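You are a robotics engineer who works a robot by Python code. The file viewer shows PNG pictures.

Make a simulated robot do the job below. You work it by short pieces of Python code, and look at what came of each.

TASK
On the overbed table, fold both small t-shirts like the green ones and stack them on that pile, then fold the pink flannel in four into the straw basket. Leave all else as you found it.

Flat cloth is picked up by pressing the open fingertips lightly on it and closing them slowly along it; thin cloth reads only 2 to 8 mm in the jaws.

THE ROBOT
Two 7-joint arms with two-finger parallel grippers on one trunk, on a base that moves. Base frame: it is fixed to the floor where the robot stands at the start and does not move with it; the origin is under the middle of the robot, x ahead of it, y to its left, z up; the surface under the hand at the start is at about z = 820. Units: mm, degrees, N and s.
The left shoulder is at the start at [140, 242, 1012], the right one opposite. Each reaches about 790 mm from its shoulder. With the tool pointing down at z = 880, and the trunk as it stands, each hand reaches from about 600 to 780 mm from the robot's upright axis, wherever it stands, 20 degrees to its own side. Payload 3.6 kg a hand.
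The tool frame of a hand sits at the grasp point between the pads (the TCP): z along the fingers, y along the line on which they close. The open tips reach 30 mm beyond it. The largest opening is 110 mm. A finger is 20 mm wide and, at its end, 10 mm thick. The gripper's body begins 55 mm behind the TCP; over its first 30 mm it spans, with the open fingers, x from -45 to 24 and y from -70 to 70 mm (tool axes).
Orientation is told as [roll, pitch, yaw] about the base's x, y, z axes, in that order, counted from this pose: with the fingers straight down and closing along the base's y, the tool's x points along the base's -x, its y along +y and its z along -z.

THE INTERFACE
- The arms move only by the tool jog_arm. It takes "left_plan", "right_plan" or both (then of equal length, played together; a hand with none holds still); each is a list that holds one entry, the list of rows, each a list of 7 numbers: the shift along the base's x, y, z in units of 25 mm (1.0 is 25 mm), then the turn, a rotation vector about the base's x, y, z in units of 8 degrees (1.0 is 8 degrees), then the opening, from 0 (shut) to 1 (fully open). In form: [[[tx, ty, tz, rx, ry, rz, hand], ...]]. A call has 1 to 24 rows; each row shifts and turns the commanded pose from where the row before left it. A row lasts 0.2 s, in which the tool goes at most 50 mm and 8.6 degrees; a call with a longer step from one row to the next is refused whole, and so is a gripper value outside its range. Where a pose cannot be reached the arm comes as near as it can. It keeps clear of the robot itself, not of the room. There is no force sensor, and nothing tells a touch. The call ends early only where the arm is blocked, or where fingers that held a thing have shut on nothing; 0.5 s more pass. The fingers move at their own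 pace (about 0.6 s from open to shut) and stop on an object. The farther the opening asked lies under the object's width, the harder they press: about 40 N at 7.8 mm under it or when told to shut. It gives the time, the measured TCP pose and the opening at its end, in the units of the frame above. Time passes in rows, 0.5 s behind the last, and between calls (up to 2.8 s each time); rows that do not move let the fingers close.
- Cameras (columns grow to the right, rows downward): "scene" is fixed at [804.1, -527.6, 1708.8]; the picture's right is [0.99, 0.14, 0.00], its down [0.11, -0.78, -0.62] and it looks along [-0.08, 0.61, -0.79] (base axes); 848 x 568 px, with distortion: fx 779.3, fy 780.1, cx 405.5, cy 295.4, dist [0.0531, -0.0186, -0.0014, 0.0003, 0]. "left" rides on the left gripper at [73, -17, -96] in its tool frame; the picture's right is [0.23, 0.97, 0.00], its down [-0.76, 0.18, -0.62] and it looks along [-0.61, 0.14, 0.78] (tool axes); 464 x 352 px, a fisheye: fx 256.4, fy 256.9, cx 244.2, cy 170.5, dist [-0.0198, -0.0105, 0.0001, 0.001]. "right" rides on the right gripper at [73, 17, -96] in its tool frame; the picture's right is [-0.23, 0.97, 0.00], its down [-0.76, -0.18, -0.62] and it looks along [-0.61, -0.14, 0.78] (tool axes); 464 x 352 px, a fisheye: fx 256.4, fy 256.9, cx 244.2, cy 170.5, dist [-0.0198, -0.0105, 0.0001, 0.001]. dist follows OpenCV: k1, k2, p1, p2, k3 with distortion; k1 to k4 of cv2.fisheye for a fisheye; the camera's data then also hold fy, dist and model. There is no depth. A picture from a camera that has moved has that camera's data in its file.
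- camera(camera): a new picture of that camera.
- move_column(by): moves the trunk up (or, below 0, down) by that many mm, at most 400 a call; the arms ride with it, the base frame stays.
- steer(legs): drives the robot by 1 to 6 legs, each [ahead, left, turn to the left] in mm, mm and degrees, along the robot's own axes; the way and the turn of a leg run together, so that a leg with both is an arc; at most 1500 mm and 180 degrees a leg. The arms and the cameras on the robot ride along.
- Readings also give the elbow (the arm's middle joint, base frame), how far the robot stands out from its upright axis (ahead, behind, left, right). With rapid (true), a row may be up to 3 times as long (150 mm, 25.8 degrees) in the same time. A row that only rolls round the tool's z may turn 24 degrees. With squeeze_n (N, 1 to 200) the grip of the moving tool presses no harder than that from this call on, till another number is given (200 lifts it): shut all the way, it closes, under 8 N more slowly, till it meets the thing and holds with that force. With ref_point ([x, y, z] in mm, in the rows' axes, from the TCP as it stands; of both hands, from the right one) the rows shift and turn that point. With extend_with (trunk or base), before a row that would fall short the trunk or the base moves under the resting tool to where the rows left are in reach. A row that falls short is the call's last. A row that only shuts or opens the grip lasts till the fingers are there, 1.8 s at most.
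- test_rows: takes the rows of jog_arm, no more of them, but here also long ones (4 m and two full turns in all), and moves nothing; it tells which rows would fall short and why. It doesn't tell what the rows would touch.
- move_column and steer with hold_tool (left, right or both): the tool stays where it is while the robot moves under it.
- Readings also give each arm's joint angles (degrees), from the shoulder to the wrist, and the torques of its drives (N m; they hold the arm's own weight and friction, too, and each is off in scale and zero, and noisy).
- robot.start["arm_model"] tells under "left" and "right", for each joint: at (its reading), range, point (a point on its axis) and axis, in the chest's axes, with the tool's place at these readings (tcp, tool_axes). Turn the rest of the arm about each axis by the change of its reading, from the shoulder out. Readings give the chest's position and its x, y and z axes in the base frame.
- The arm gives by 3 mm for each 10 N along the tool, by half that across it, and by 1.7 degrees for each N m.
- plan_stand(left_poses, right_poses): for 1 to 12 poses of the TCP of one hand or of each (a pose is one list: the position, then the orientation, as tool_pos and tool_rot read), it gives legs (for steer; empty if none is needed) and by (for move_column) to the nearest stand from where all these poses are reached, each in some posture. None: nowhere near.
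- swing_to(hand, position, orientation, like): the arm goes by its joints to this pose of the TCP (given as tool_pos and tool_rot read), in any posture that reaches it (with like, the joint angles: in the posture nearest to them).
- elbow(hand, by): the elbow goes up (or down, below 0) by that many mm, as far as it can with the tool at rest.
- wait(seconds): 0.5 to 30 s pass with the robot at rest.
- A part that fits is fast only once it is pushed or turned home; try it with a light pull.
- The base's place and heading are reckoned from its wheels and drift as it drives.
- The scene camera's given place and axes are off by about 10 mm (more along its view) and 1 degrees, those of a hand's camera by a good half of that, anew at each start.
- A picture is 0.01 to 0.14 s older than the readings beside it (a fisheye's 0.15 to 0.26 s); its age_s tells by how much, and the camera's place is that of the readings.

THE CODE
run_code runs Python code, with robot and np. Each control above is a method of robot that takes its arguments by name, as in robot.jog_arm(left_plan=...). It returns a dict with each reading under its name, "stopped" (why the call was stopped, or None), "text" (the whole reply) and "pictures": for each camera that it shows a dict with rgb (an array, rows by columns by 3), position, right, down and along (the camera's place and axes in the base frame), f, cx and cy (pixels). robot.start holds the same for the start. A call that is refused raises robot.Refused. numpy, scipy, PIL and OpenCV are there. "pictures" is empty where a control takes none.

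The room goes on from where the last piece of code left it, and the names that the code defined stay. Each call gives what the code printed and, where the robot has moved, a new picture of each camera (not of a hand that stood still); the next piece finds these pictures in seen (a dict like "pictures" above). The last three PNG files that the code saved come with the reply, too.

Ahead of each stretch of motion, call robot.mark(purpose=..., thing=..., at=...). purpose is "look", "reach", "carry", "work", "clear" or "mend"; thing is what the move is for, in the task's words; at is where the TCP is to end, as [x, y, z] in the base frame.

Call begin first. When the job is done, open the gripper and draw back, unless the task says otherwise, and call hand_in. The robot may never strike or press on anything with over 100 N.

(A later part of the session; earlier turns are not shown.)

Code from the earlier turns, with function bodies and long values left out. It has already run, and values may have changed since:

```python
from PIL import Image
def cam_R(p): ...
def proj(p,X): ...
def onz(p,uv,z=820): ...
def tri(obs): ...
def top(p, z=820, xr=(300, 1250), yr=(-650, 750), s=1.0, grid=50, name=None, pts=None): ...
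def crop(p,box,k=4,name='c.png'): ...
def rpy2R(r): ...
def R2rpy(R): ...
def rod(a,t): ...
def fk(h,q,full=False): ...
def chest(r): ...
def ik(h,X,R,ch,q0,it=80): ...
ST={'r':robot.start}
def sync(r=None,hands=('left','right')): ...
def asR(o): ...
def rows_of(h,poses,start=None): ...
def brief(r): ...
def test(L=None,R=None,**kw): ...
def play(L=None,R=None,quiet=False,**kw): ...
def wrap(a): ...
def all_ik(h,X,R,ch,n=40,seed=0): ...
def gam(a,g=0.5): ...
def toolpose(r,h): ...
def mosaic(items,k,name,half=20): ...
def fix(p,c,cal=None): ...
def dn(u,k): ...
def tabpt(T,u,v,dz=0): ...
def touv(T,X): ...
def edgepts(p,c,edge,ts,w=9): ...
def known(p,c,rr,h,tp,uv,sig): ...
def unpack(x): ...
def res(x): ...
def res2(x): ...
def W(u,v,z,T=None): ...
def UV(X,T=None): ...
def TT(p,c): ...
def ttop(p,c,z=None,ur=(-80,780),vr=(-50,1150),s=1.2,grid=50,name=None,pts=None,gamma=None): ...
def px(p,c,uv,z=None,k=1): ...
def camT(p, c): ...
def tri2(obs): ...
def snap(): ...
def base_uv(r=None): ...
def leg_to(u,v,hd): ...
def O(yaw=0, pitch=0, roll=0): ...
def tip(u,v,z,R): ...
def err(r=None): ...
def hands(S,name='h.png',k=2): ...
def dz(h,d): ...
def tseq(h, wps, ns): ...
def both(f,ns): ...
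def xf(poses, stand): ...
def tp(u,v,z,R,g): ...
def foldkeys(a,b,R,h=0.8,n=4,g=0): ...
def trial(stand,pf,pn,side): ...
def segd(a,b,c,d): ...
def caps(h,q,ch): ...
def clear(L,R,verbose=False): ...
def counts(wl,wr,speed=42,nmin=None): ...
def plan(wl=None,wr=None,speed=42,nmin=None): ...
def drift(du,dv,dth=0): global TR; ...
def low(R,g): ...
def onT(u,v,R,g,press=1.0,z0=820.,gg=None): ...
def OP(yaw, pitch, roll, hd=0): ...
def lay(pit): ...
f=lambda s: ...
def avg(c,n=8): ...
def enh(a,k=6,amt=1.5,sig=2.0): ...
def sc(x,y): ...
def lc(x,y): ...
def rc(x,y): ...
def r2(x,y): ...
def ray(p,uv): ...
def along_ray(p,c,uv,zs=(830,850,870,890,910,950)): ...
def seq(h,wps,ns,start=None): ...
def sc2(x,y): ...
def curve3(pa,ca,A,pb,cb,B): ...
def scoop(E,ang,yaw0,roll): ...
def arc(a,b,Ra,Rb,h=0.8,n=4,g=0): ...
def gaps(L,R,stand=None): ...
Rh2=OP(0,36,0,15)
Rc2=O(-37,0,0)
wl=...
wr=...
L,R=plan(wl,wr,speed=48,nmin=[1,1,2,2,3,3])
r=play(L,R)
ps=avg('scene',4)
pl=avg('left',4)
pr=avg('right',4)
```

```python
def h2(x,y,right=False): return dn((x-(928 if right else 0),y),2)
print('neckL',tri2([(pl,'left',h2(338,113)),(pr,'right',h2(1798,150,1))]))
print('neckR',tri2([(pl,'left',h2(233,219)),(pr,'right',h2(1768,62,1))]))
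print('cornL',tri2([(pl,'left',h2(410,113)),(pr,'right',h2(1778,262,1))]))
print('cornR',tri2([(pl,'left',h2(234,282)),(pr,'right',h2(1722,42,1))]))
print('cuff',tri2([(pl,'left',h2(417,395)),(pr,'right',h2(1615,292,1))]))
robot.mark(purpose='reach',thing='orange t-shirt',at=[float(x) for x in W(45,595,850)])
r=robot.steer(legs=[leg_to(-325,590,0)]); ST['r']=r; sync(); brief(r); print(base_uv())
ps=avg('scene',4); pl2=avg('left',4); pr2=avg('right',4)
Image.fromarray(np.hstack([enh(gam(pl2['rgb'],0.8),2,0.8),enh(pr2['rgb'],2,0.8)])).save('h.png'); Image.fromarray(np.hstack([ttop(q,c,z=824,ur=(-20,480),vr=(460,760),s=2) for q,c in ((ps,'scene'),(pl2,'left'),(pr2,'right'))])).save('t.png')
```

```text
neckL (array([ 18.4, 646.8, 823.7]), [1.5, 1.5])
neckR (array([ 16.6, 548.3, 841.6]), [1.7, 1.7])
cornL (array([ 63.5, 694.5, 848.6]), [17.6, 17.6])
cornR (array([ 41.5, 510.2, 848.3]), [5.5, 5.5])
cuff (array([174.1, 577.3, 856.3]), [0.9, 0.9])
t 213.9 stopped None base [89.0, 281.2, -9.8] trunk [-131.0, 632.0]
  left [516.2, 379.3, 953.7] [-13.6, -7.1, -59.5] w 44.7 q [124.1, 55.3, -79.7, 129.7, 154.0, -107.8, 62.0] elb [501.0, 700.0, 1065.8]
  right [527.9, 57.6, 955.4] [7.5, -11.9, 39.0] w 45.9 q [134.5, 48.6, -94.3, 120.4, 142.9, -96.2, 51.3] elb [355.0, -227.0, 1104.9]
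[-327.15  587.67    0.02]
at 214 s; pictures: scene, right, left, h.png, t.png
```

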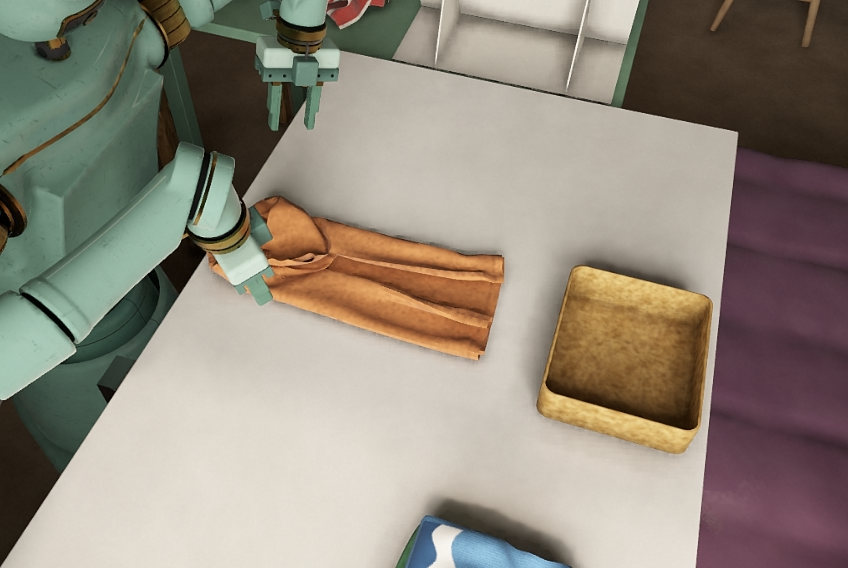

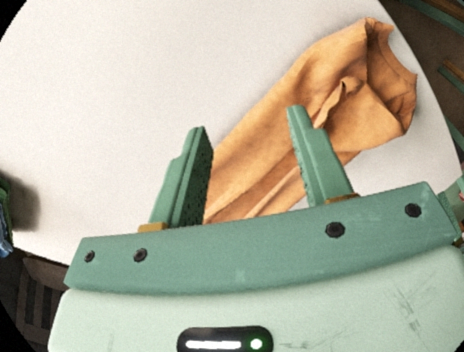

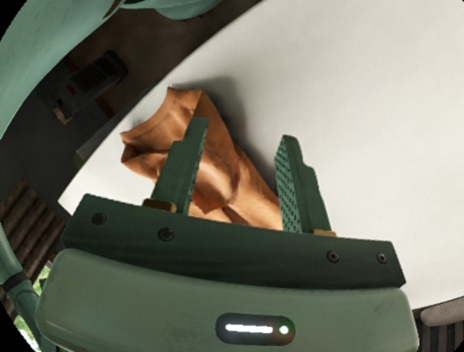

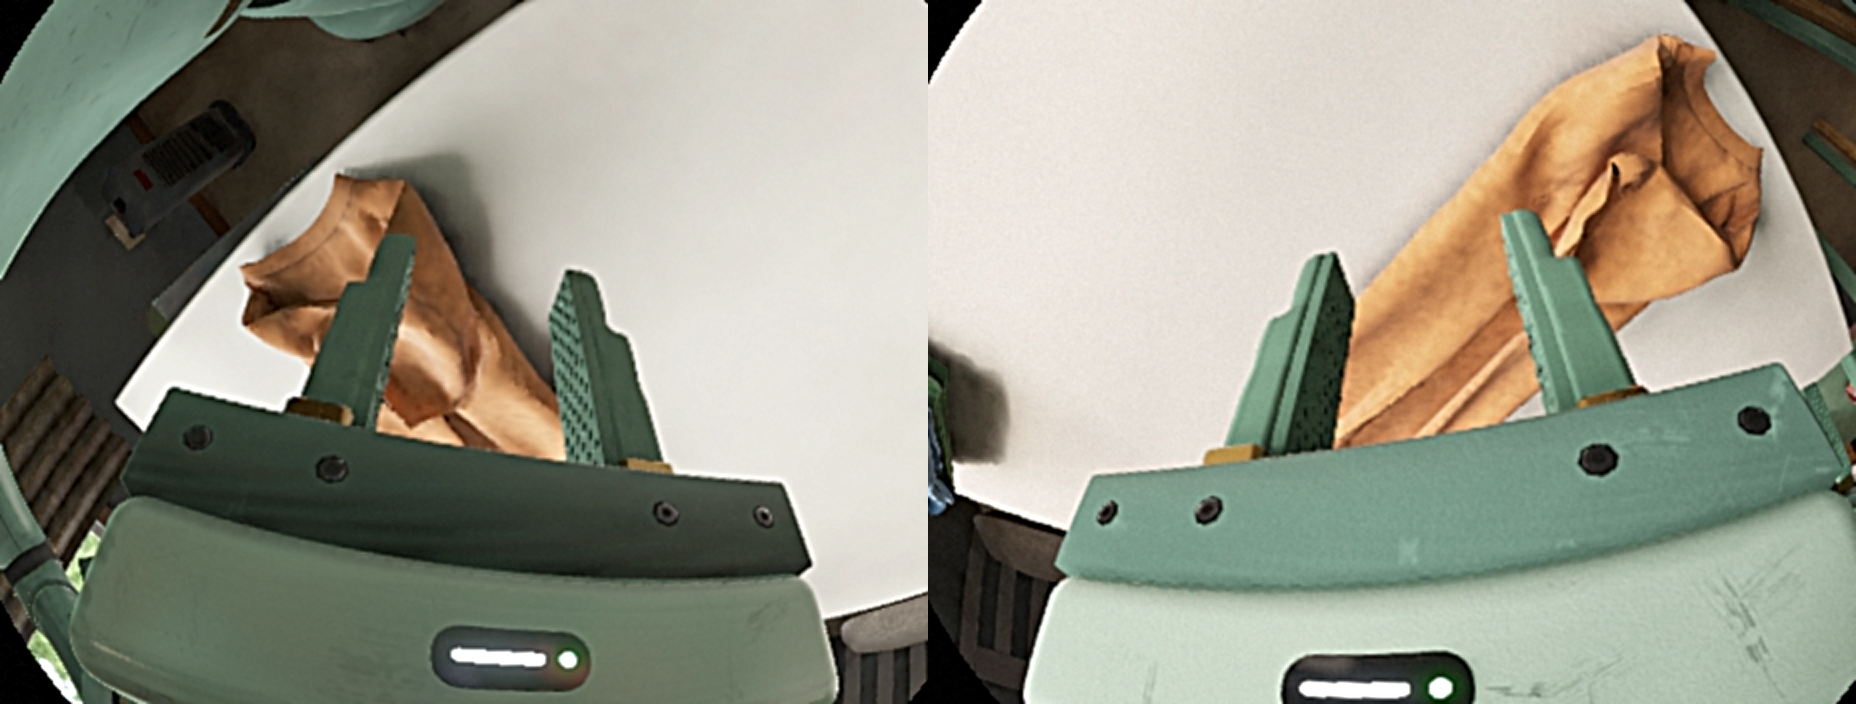

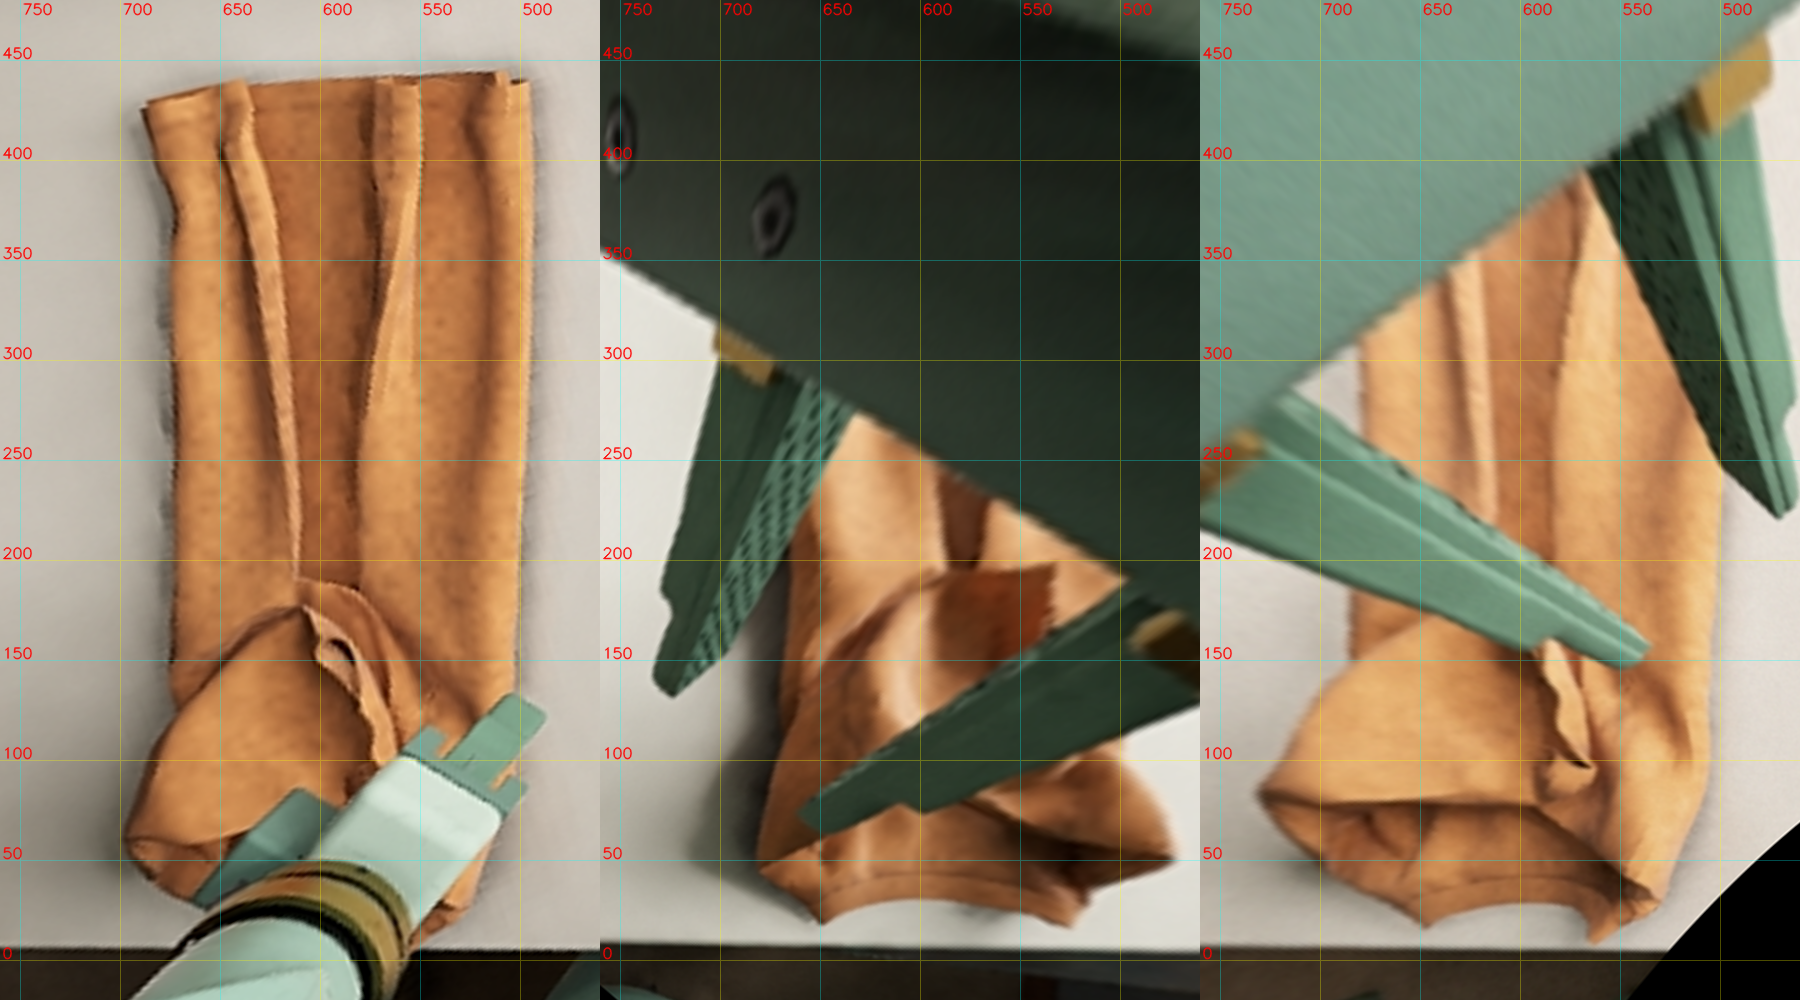

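```python
RL=O(-90,0,-7); RR=O(90,0,7)
wl=[(52,668,890,O(-86,0,-9),64),(48,660,850,RL,64),onT(48,660,RL,64,-0.5),onT(75,660,RL,10,-0.5,gg=0),onT(75,660,RL,10,-1,gg=0),(84,659,862,O(-90,0,-8),0)]
wr=[(50,518,895,O(86,0,9),58),(43,527,856,RR,58),onT(43,527,RR,58,-0.5),onT(67,527,RR,10,-0.5,gg=0),onT(67,527,RR,10,-1,gg=0),(78,526,862,O(90,0,8),0)]
L,R=plan(wl,wr,speed=44,nmin=[3,1,2,7,1,2]); print(len(R),test(L,R),clear(L,R))
```

```text
18 every row is in reach [184, 158, 134, 111, 86, 59, 59, 59, 59, 59, 59, 59, 59, 59, 59, 59, 62, 64]
at 214 s; pictures: scene
```

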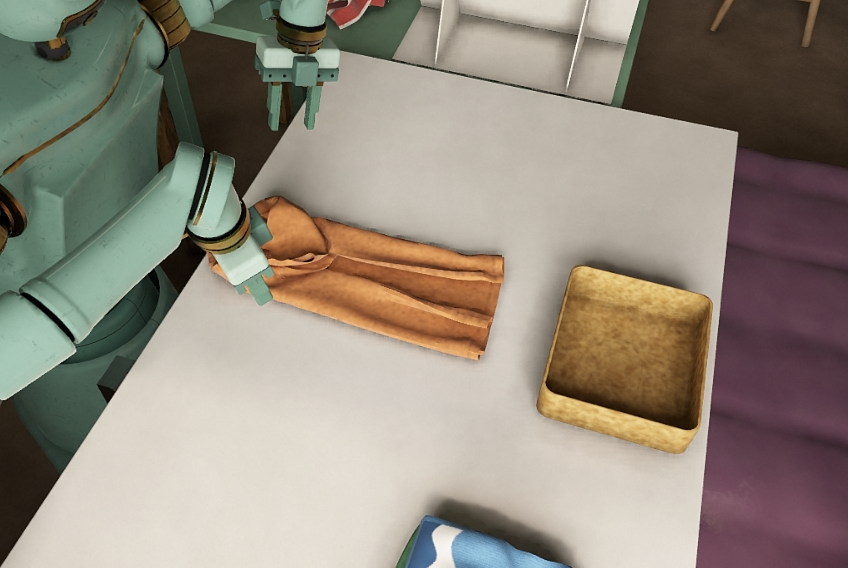

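```python
robot.mark(purpose='reach',thing='orange t-shirt',at=[float(x) for x in R[-4][0]])
r=play(L,R)
ps=avg('scene',3); pl=avg('left',3); pr=avg('right',3)
Image.fromarray(np.hstack([enh(gam(pl['rgb'],0.8),2,0.8),enh(pr['rgb'],2,0.8)])).save('h.png')
```

```text
t 218.0 stopped None base [89.1, 281.2, -9.8] trunk [-131.0, 632.0]
  left [507.1, 284.7, 892.1] [0.0, -8.0, -99.8] w 4.3 q [113.4, 32.7, -79.7, 129.1, 134.2, -109.0, 42.4] elb [568.0, 590.9, 1034.0]
  right [477.1, 146.8, 892.2] [0.2, -8.0, 80.4] w 5.0 q [125.5, 32.1, -91.7, 129.4, 132.2, -94.3, 34.8] elb [428.0, -164.9, 1085.9]
at 218 s; pictures: scene, right, left, h.png
```

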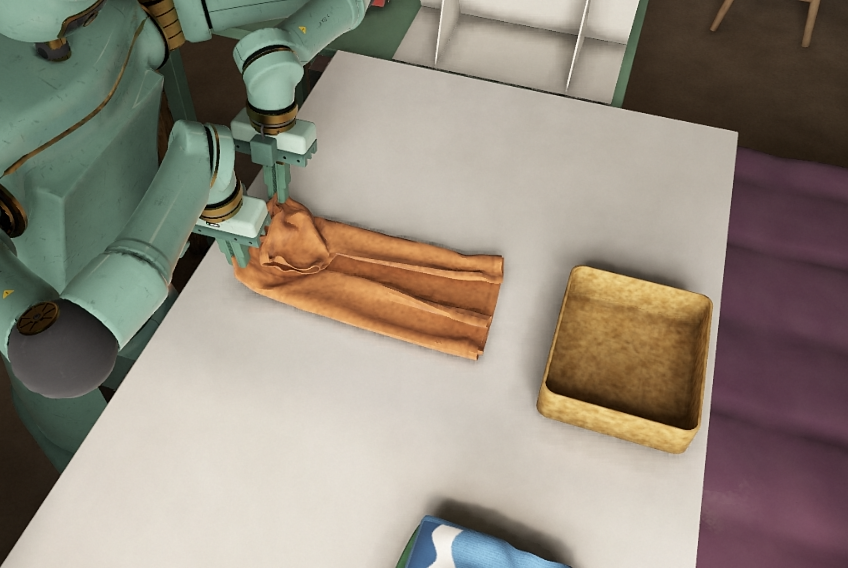

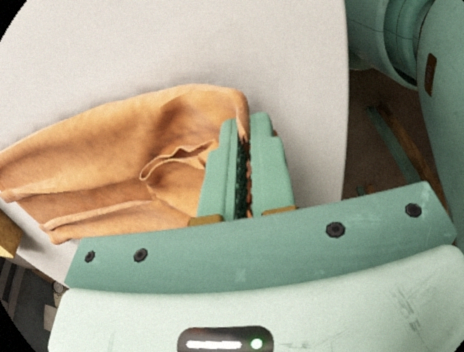

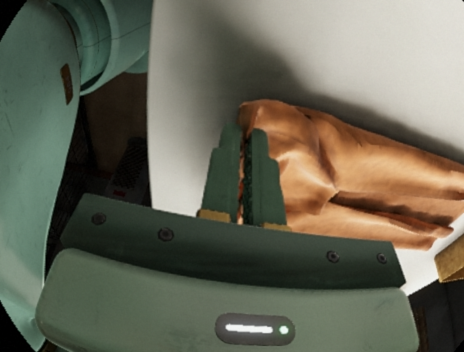

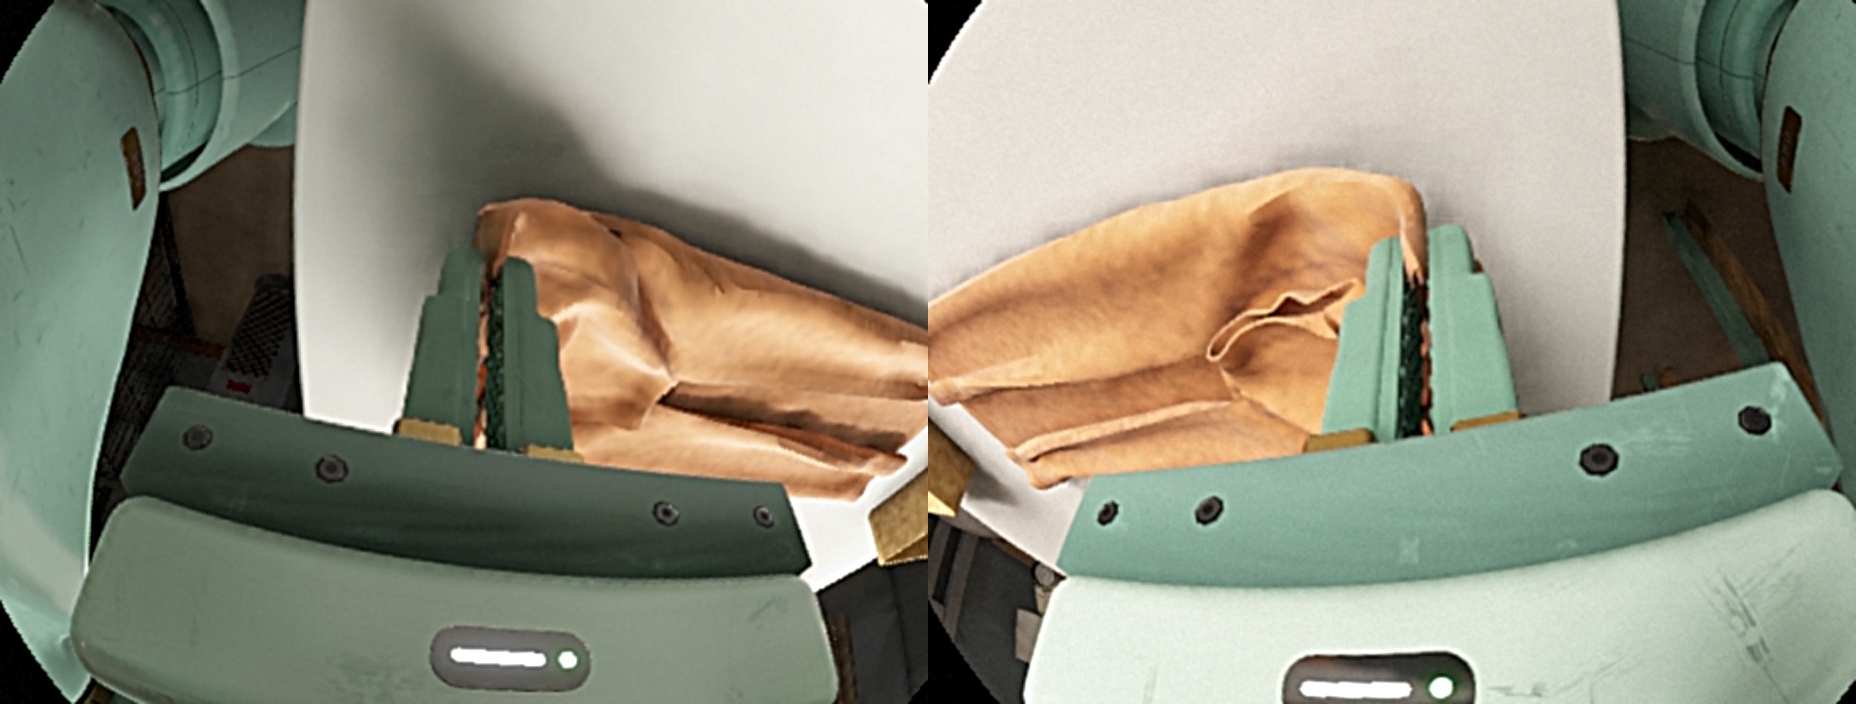

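```python
ky=[(112,920,0),(165,957,0),(232,968,1),(300,946,2),(352,903,3),(384,850,4)]
wl=[(u+2-2*i/5,659-8*(i+1)/6,z,O(-90,p_,-9),0) for i,(u,z,p_) in enumerate(ky)]; wr=[(u-2+2*i/5,526-13*(i+1)/6,z,O(90,p_,9),0) for i,(u,z,p_) in enumerate(ky)]
L,R=plan(wl,wr,speed=36); print(len(R),test(L,R),clear(L,R))
robot.mark(purpose='work',thing='orange t-shirt',at=[float(x) for x in R[-1][0]])
r=play(L,R); err()
ps=avg('scene',4); pl=avg('left',4); pr=avg('right',4)
Image.fromarray(np.hstack([enh(gam(pl['rgb'],0.8),2,0.8),enh(pr['rgb'],2,0.8)])).save('h.png'); Image.fromarray(np.hstack([ttop(q,c,z=828,ur=(160,500),vr=(450,750),s=2) for q,c in ((ps,'scene'),(pl,'left'),(pr,'right'))])).save('t.png')
```

```text
12 every row is in reach [67, 70, 71, 71, 72, 72, 72, 73, 73, 74, 74, 74]
t 221.3 stopped None base [89.0, 281.2, -9.8] trunk [-131.0, 632.0]
  left [799.0, 226.7, 879.3] [3.7, -8.8, -99.8] w 4.3 q [107.8, 5.9, -70.6, 45.7, 117.7, -115.0, -13.1] elb [579.0, 446.9, 1009.8]
  right [774.5, 81.1, 879.1] [-4.0, -9.1, 80.1] w 5.0 q [113.1, 9.7, -84.9, 48.0, 126.9, -106.2, -17.4] elb [489.8, -57.0, 1032.0]
   left cmd z 879.6 meas-cmd [-0.27 -0.58 -0.26] tq [19.81, 1.12, 4.46, 2.14, 0.05, -0.11, 0.03] w 4.3
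   right cmd z 879.6 meas-cmd [ 0.36 -0.97 -0.46] tq [17.98, 1.44, 5.98, 0.07, -0.03, 0.05, -0.01] w 5.0
at 222 s; pictures: scene, right, left, h.png, t.png
```

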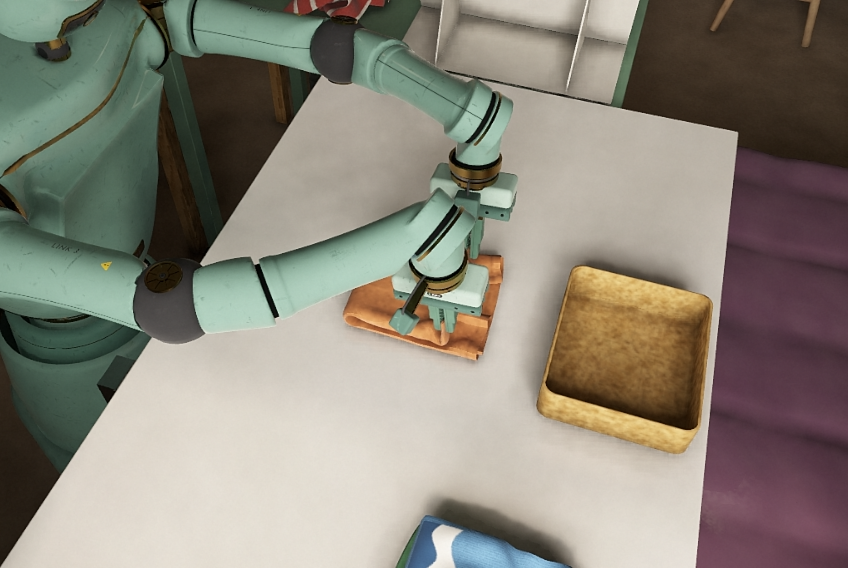

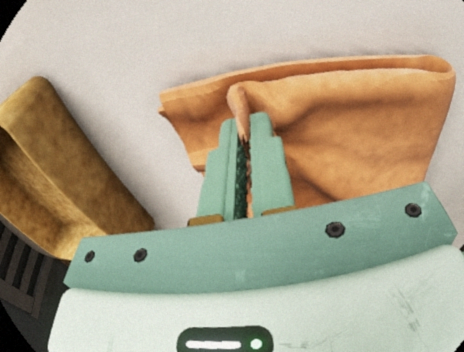

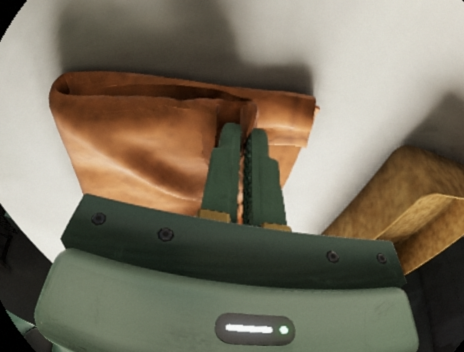

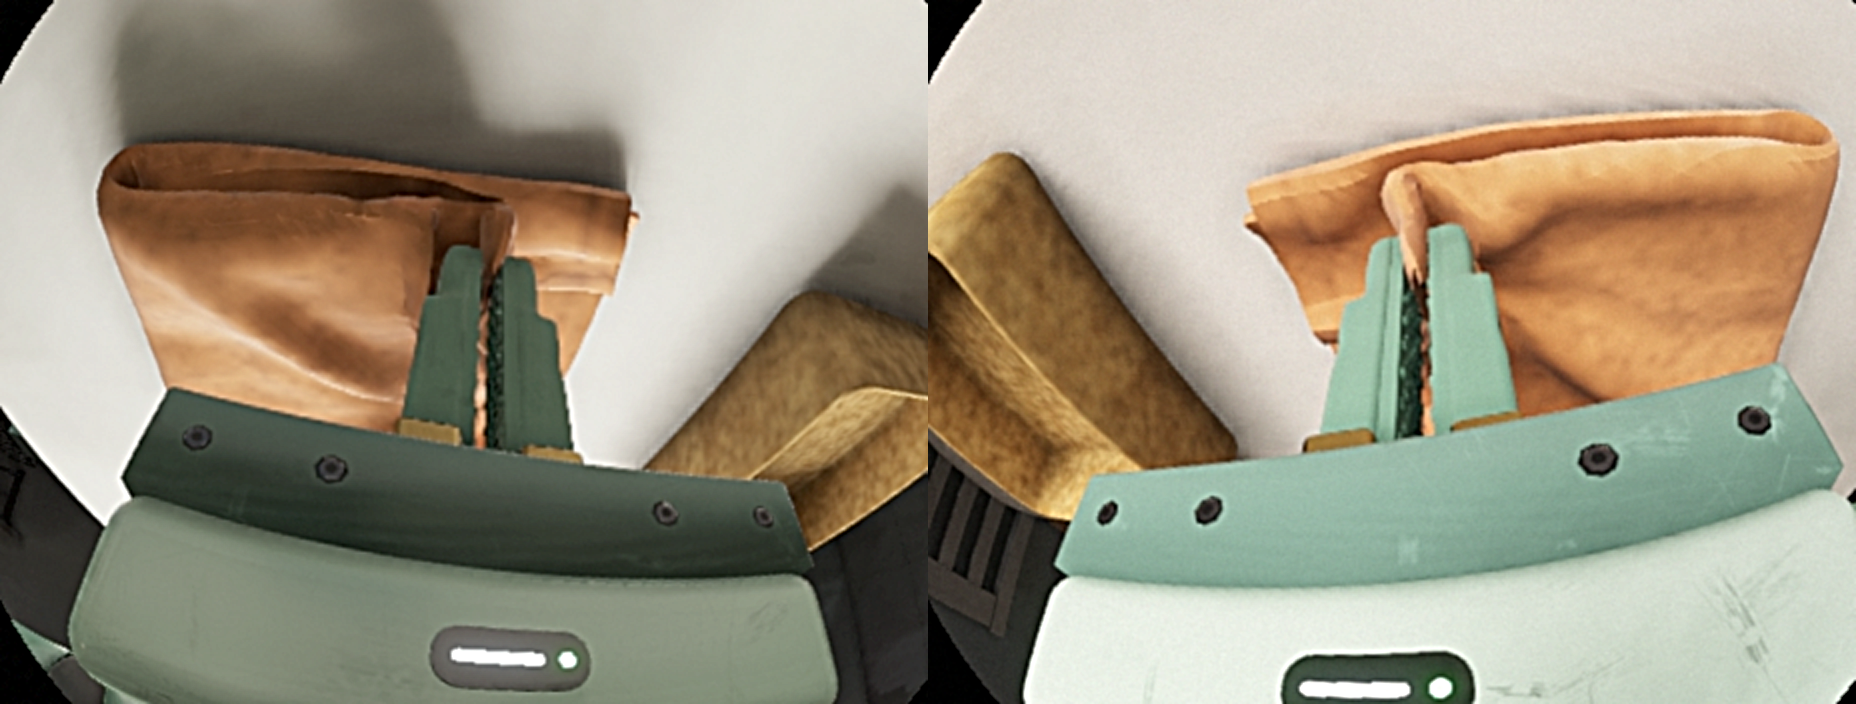

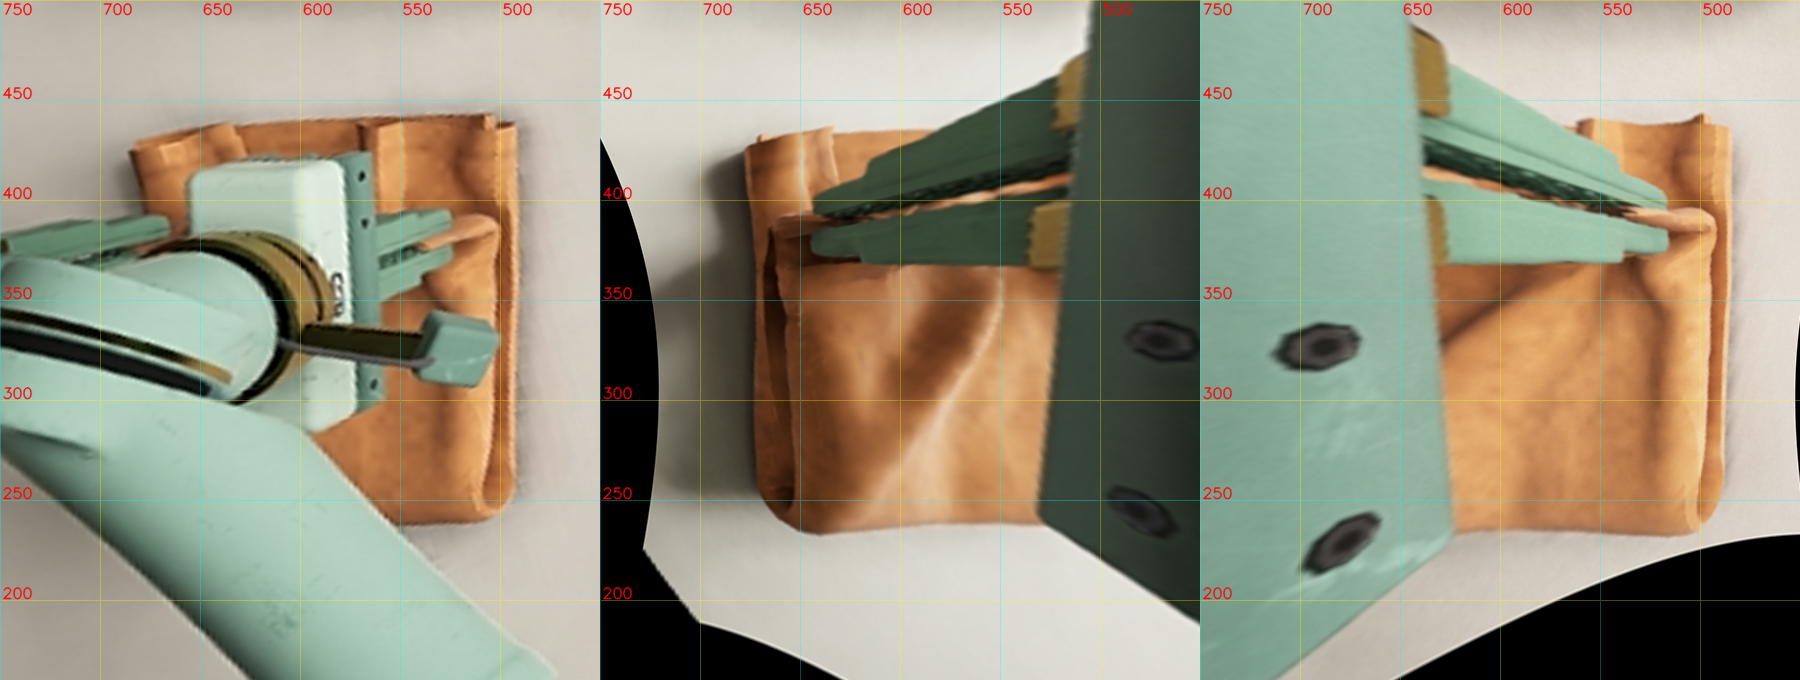

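```python
cv_=582
wl=[(386,651,848,O(-90,4,-9),14),(400,651,846,O(-90,9,-9),34),(436,651,846,O(-90,17,-9),34),(432,660,892,O(-80,19,-11),40),(392,cv_+104,900,O(-35,22,-12),52),(384,cv_+96,872,O(0,22,-10),58)]
wr=[(386,513,848,O(90,4,9),14),(400,513,846,O(90,9,9),34),(436,513,846,O(90,17,9),34),(432,504,892,O(80,19,11),40),(392,cv_-104,900,O(35,22,12),52),(384,cv_-96,872,O(0,22,10),58)]
L,R=plan(wl,wr,speed=44,nmin=[1,2,2,2,3,3]); print(len(R),test(L,R),clear(L,R))
```

```text
18 every row is in reach [74, 74, 74, 73, 72, 81, 84, 82, 80, 79, 79, 80, 82, 73, 66, 59, 54, 51]
at 224 s; pictures: scene
```

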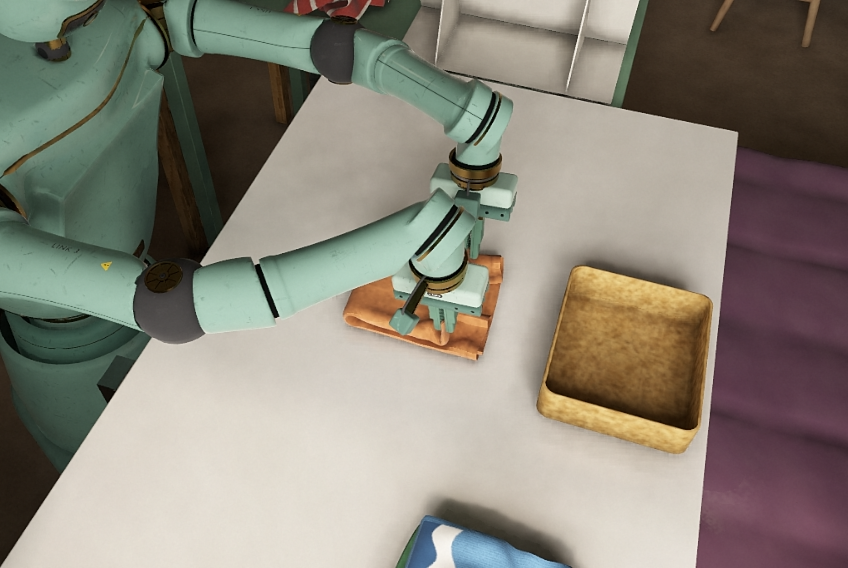

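```python
robot.mark(purpose='clear',thing='orange t-shirt',at=[float(x) for x in R[6][0]])
r=play(L,R)
ps=avg('scene',4); pl=avg('left',4); pr=avg('right',4)
Image.fromarray(np.hstack([enh(gam(pl['rgb'],0.8),2,0.8),enh(pr['rgb'],2,0.8)])).save('h.png'); Image.fromarray(np.hstack([ttop(q,c,z=830,ur=(160,500),vr=(450,750),s=2) for q,c in ((ps,'scene'),(pl,'left'),(pr,'right'))])).save('t.png')
```

```text
t 228.6 stopped None base [89.0, 281.2, -9.8] trunk [-131.0, 632.0]
  left [794.7, 254.7, 898.4] [-10.8, -21.6, -5.7] w 58.3 q [108.9, 22.9, -77.9, 77.7, 103.7, -96.7, 85.6] elb [579.9, 539.0, 1014.0]
  right [761.5, 56.1, 898.8] [10.6, -21.6, -13.7] w 57.8 q [121.3, 25.2, -97.9, 78.3, 111.7, -81.1, 79.6] elb [452.9, -135.0, 1067.0]
at 229 s; pictures: scene, right, left, h.png, t.png
```

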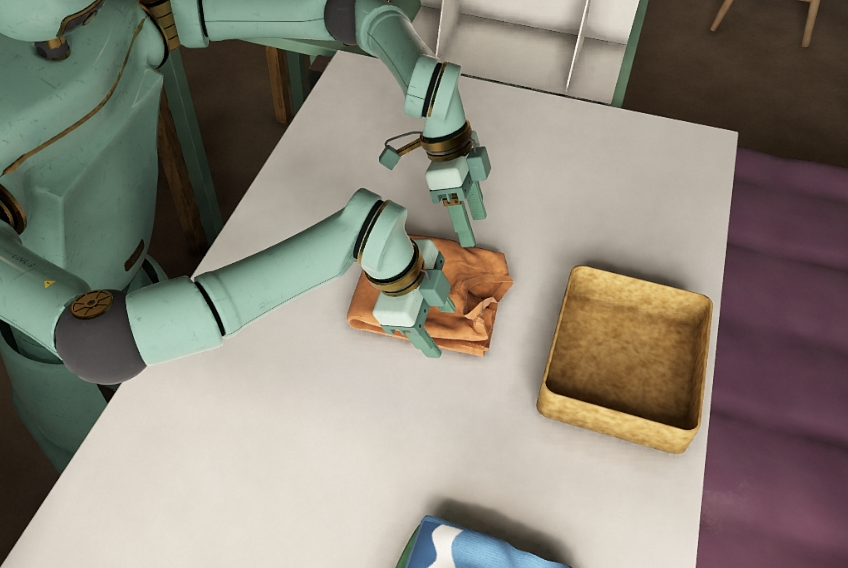

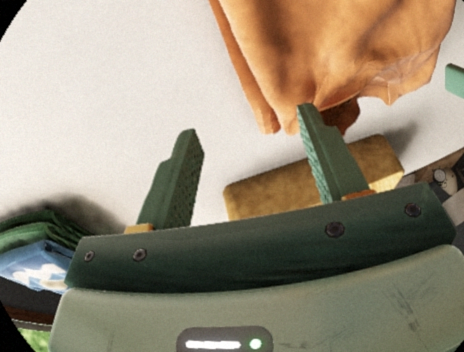

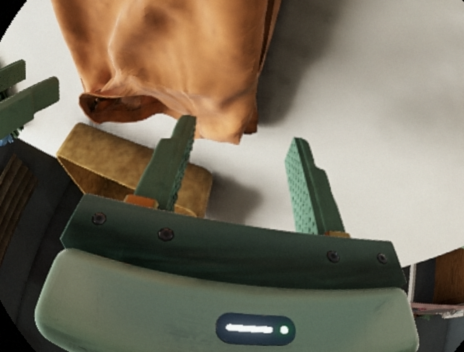

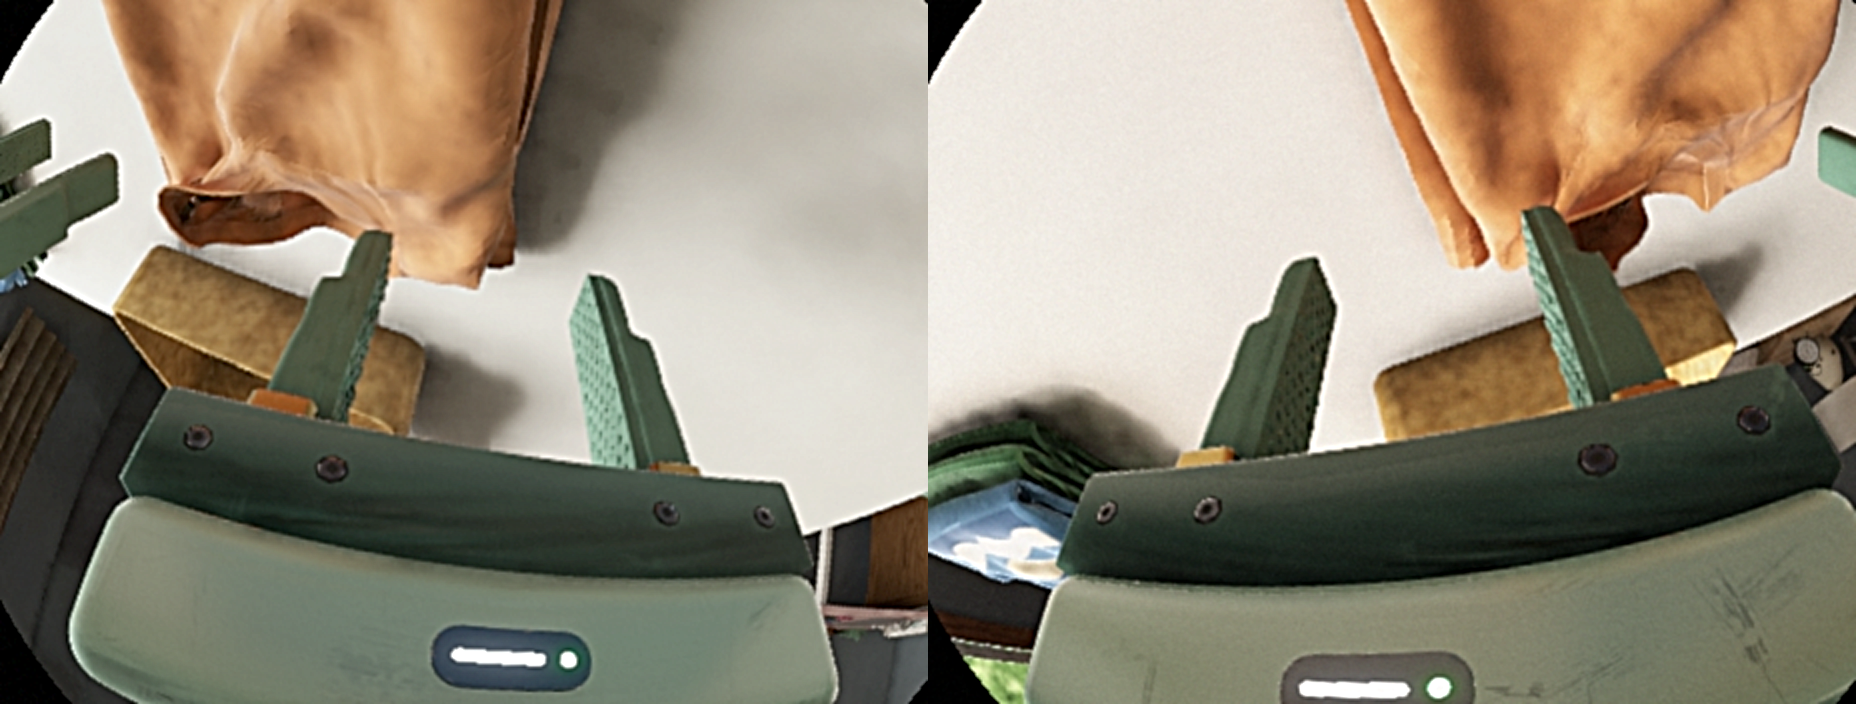

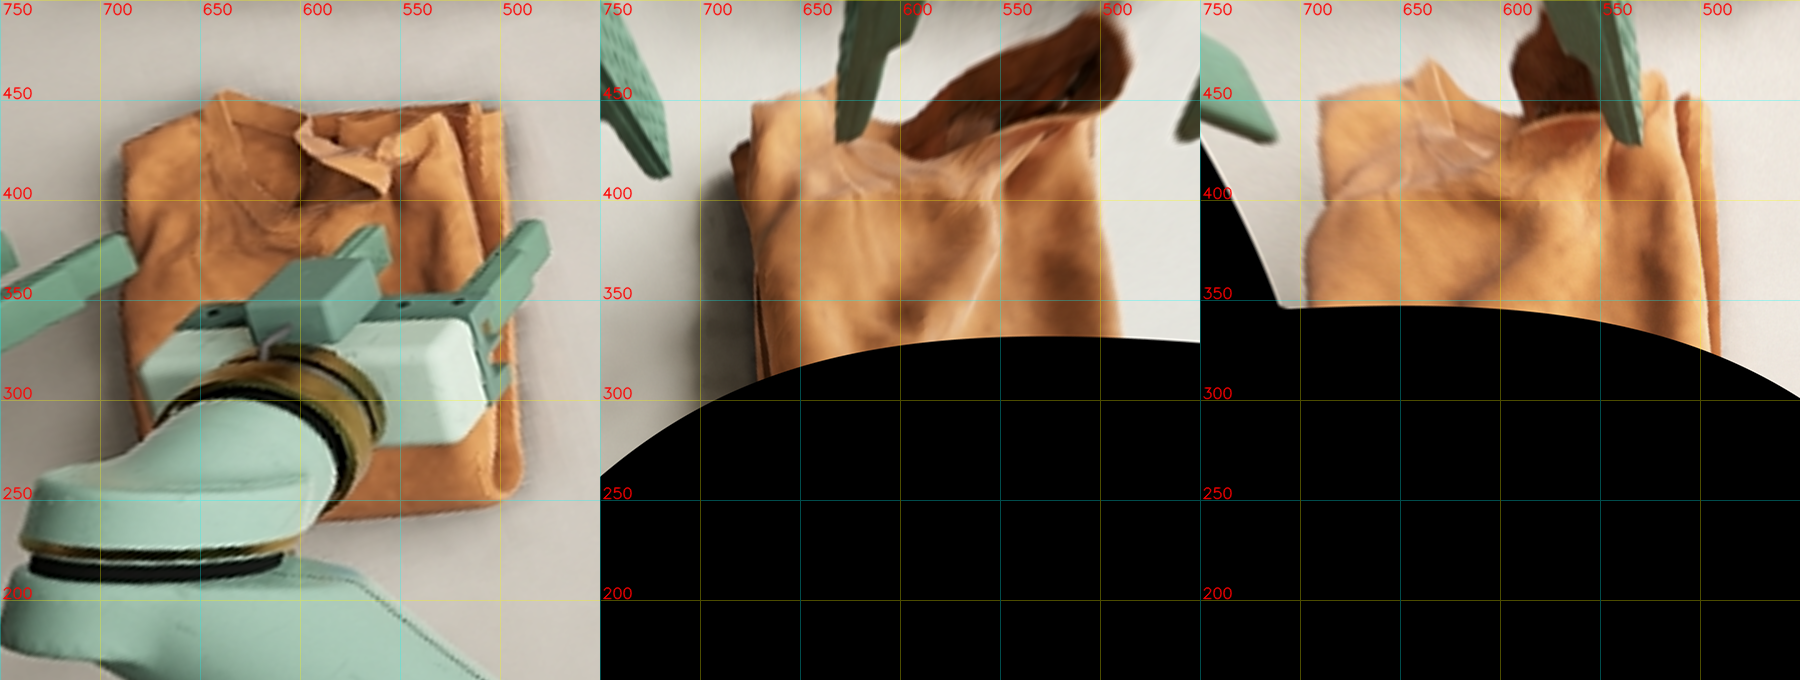

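```python
Image.fromarray(enh(ps['rgb'][235:365,420:530],9,1.2)).save('c.png'); Image.fromarray(enh(gam(pl['rgb'][40:160,60:280],0.8),6,1.2)).save('l.png'); Image.fromarray(enh(pr['rgb'][20:160,240:450],6,1.2)).save('r.png')
```

```text
at 229 s; pictures: c.png, l.png, r.png
```

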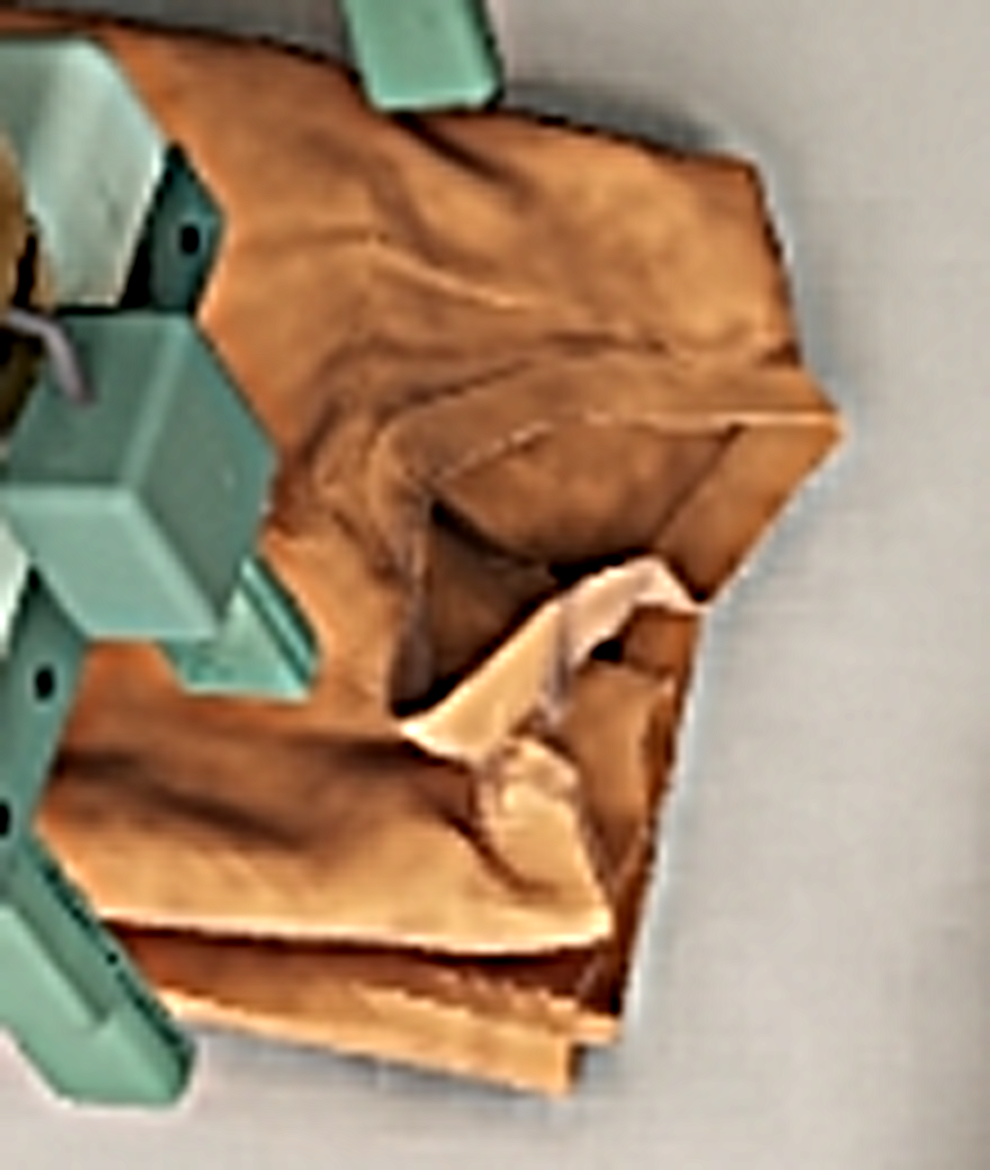

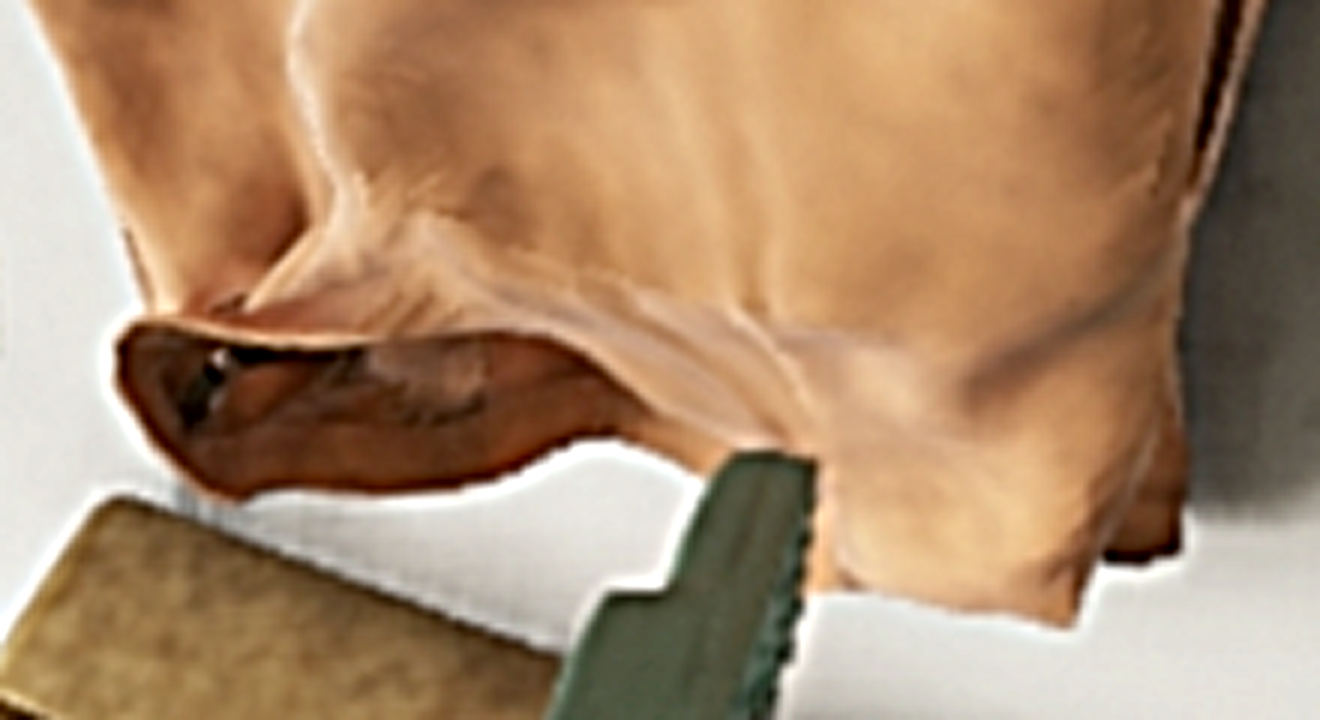

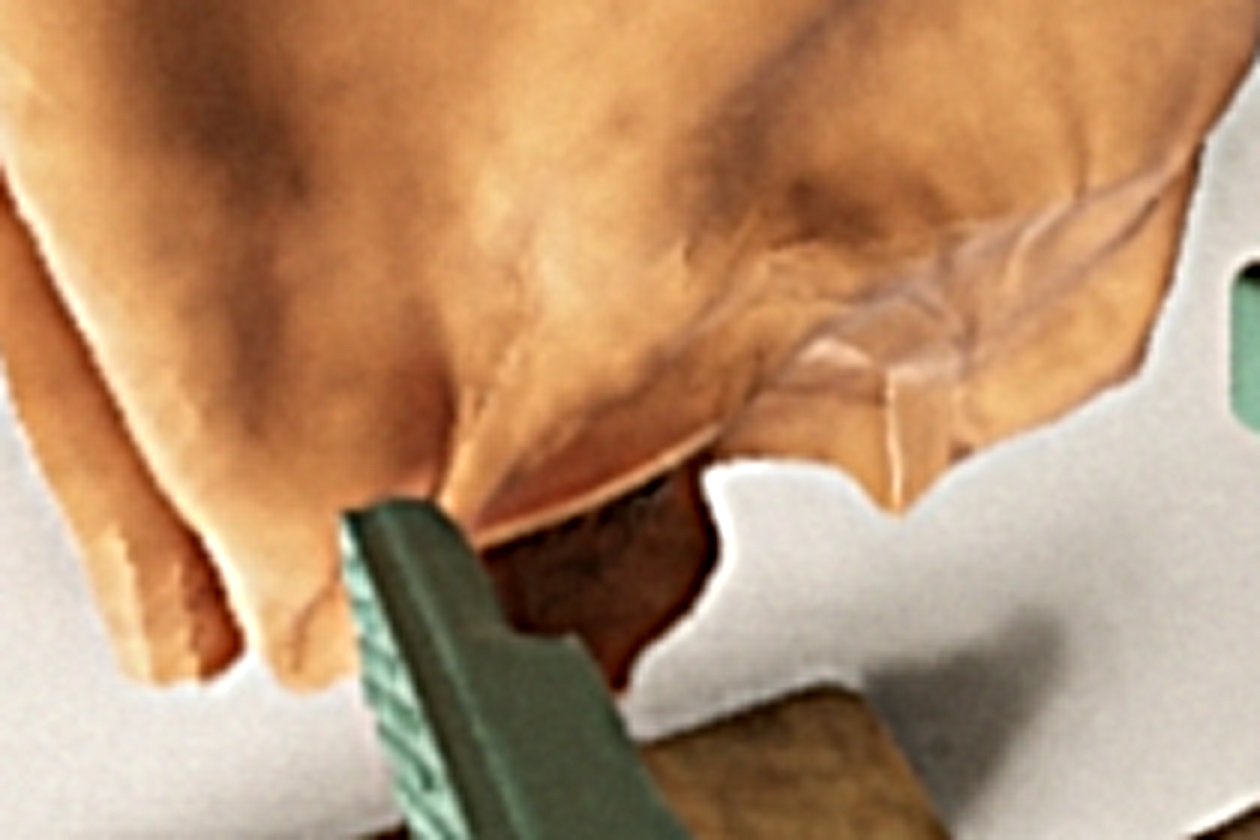

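```python
s_=lambda x,y: dn((x,y),9)+[420,235]; l_=lambda x,y: dn((x,y),6)+[60,40]; r_=lambda x,y: dn((x,y),6)+[240,20]
print('neckL',tri2([(ps,'scene',s_(845,420)),(pr,'right',r_(898,515))]))
print('shL',tri2([(ps,'scene',s_(755,165)),(pr,'right',r_(1142,370)),(pl,'left',l_(1075,628))]))
print('shR',tri2([(ps,'scene',s_(608,935)),(pr,'right',r_(295,692))]))
print('hemR',tri2([(ps,'scene',s_(570,1092)),(pr,'right',r_(130,680))]))
print('band near',tri2([(ps,'scene',s_(398,722)),(pl,'left',l_(130,325))]))
print('band peak',tri2([(ps,'scene',s_(565,600)),(pl,'left',l_(228,498))]), tri2([(pr,'right',r_(622,692)),(pl,'left',l_(228,498))]))
print('band far',tri2([(ps,'scene',s_(655,560)),(pr,'right',r_(718,560))]))
print('front neck',tri2([(ps,'scene',s_(432,490)),(pr,'right',r_(805,350))]))
curve3(ps,'scene',[s_(120,35),s_(300,55),s_(560,115)],pl,'left',[l_(1215,0),l_(1195,150),l_(1180,280),l_(1170,400),l_(1120,500),l_(1075,628)])
curve3(ps,'scene',[s_(120,918),s_(300,935),s_(480,950)],pr,'right',[r_(0,160),r_(100,390),r_(205,530),r_(255,640)])
```

```text
neckL (array([456.4, 626.7, 841.3]), [3.3, 3.3])
shL (array([431.4, 674.3, 843.1]), [2.7, 3.3, 1.5])
shR (array([444.6, 517.4, 844.5]), [1.8, 1.8])
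hemR (array([445.1, 496.7, 832.6]), [1.5, 1.5])
band near (array([406.2, 536.3, 859.8]), [0.4, 0.4])
band peak (array([424.9, 557.7, 870.5]), [1.2, 1.2]) (array([431.2, 552.3, 867.3]), [1.2, 1.2])
band far (array([435.4, 579.8, 853.5]), [3.3, 3.3])
front neck (array([398.7, 586.1, 852.1]), [1.1, 1.1])
   [432.9 238.4] (array([325.6, 668.4, 849.2]), [2.2, 2.2])
   [452.9 240.7] (array([353.2, 673. , 847.4]), [0.1, 0.1])
   [481.8 247.3] (array([396.9, 675.7, 845.3]), [0.1, 0.1])
   [432.9 336.6] (array([374.5, 499.4, 844.2]), [0.1, 0.1])
   [452.9 338.4] (array([400.9, 506. , 842.9]), [0.0, 0.0])
   [472.9 340.1] (array([427.4, 511.1, 844.1]), [0.0, 0.0])
at 229 s; pictures: none, as the robot has not moved
```

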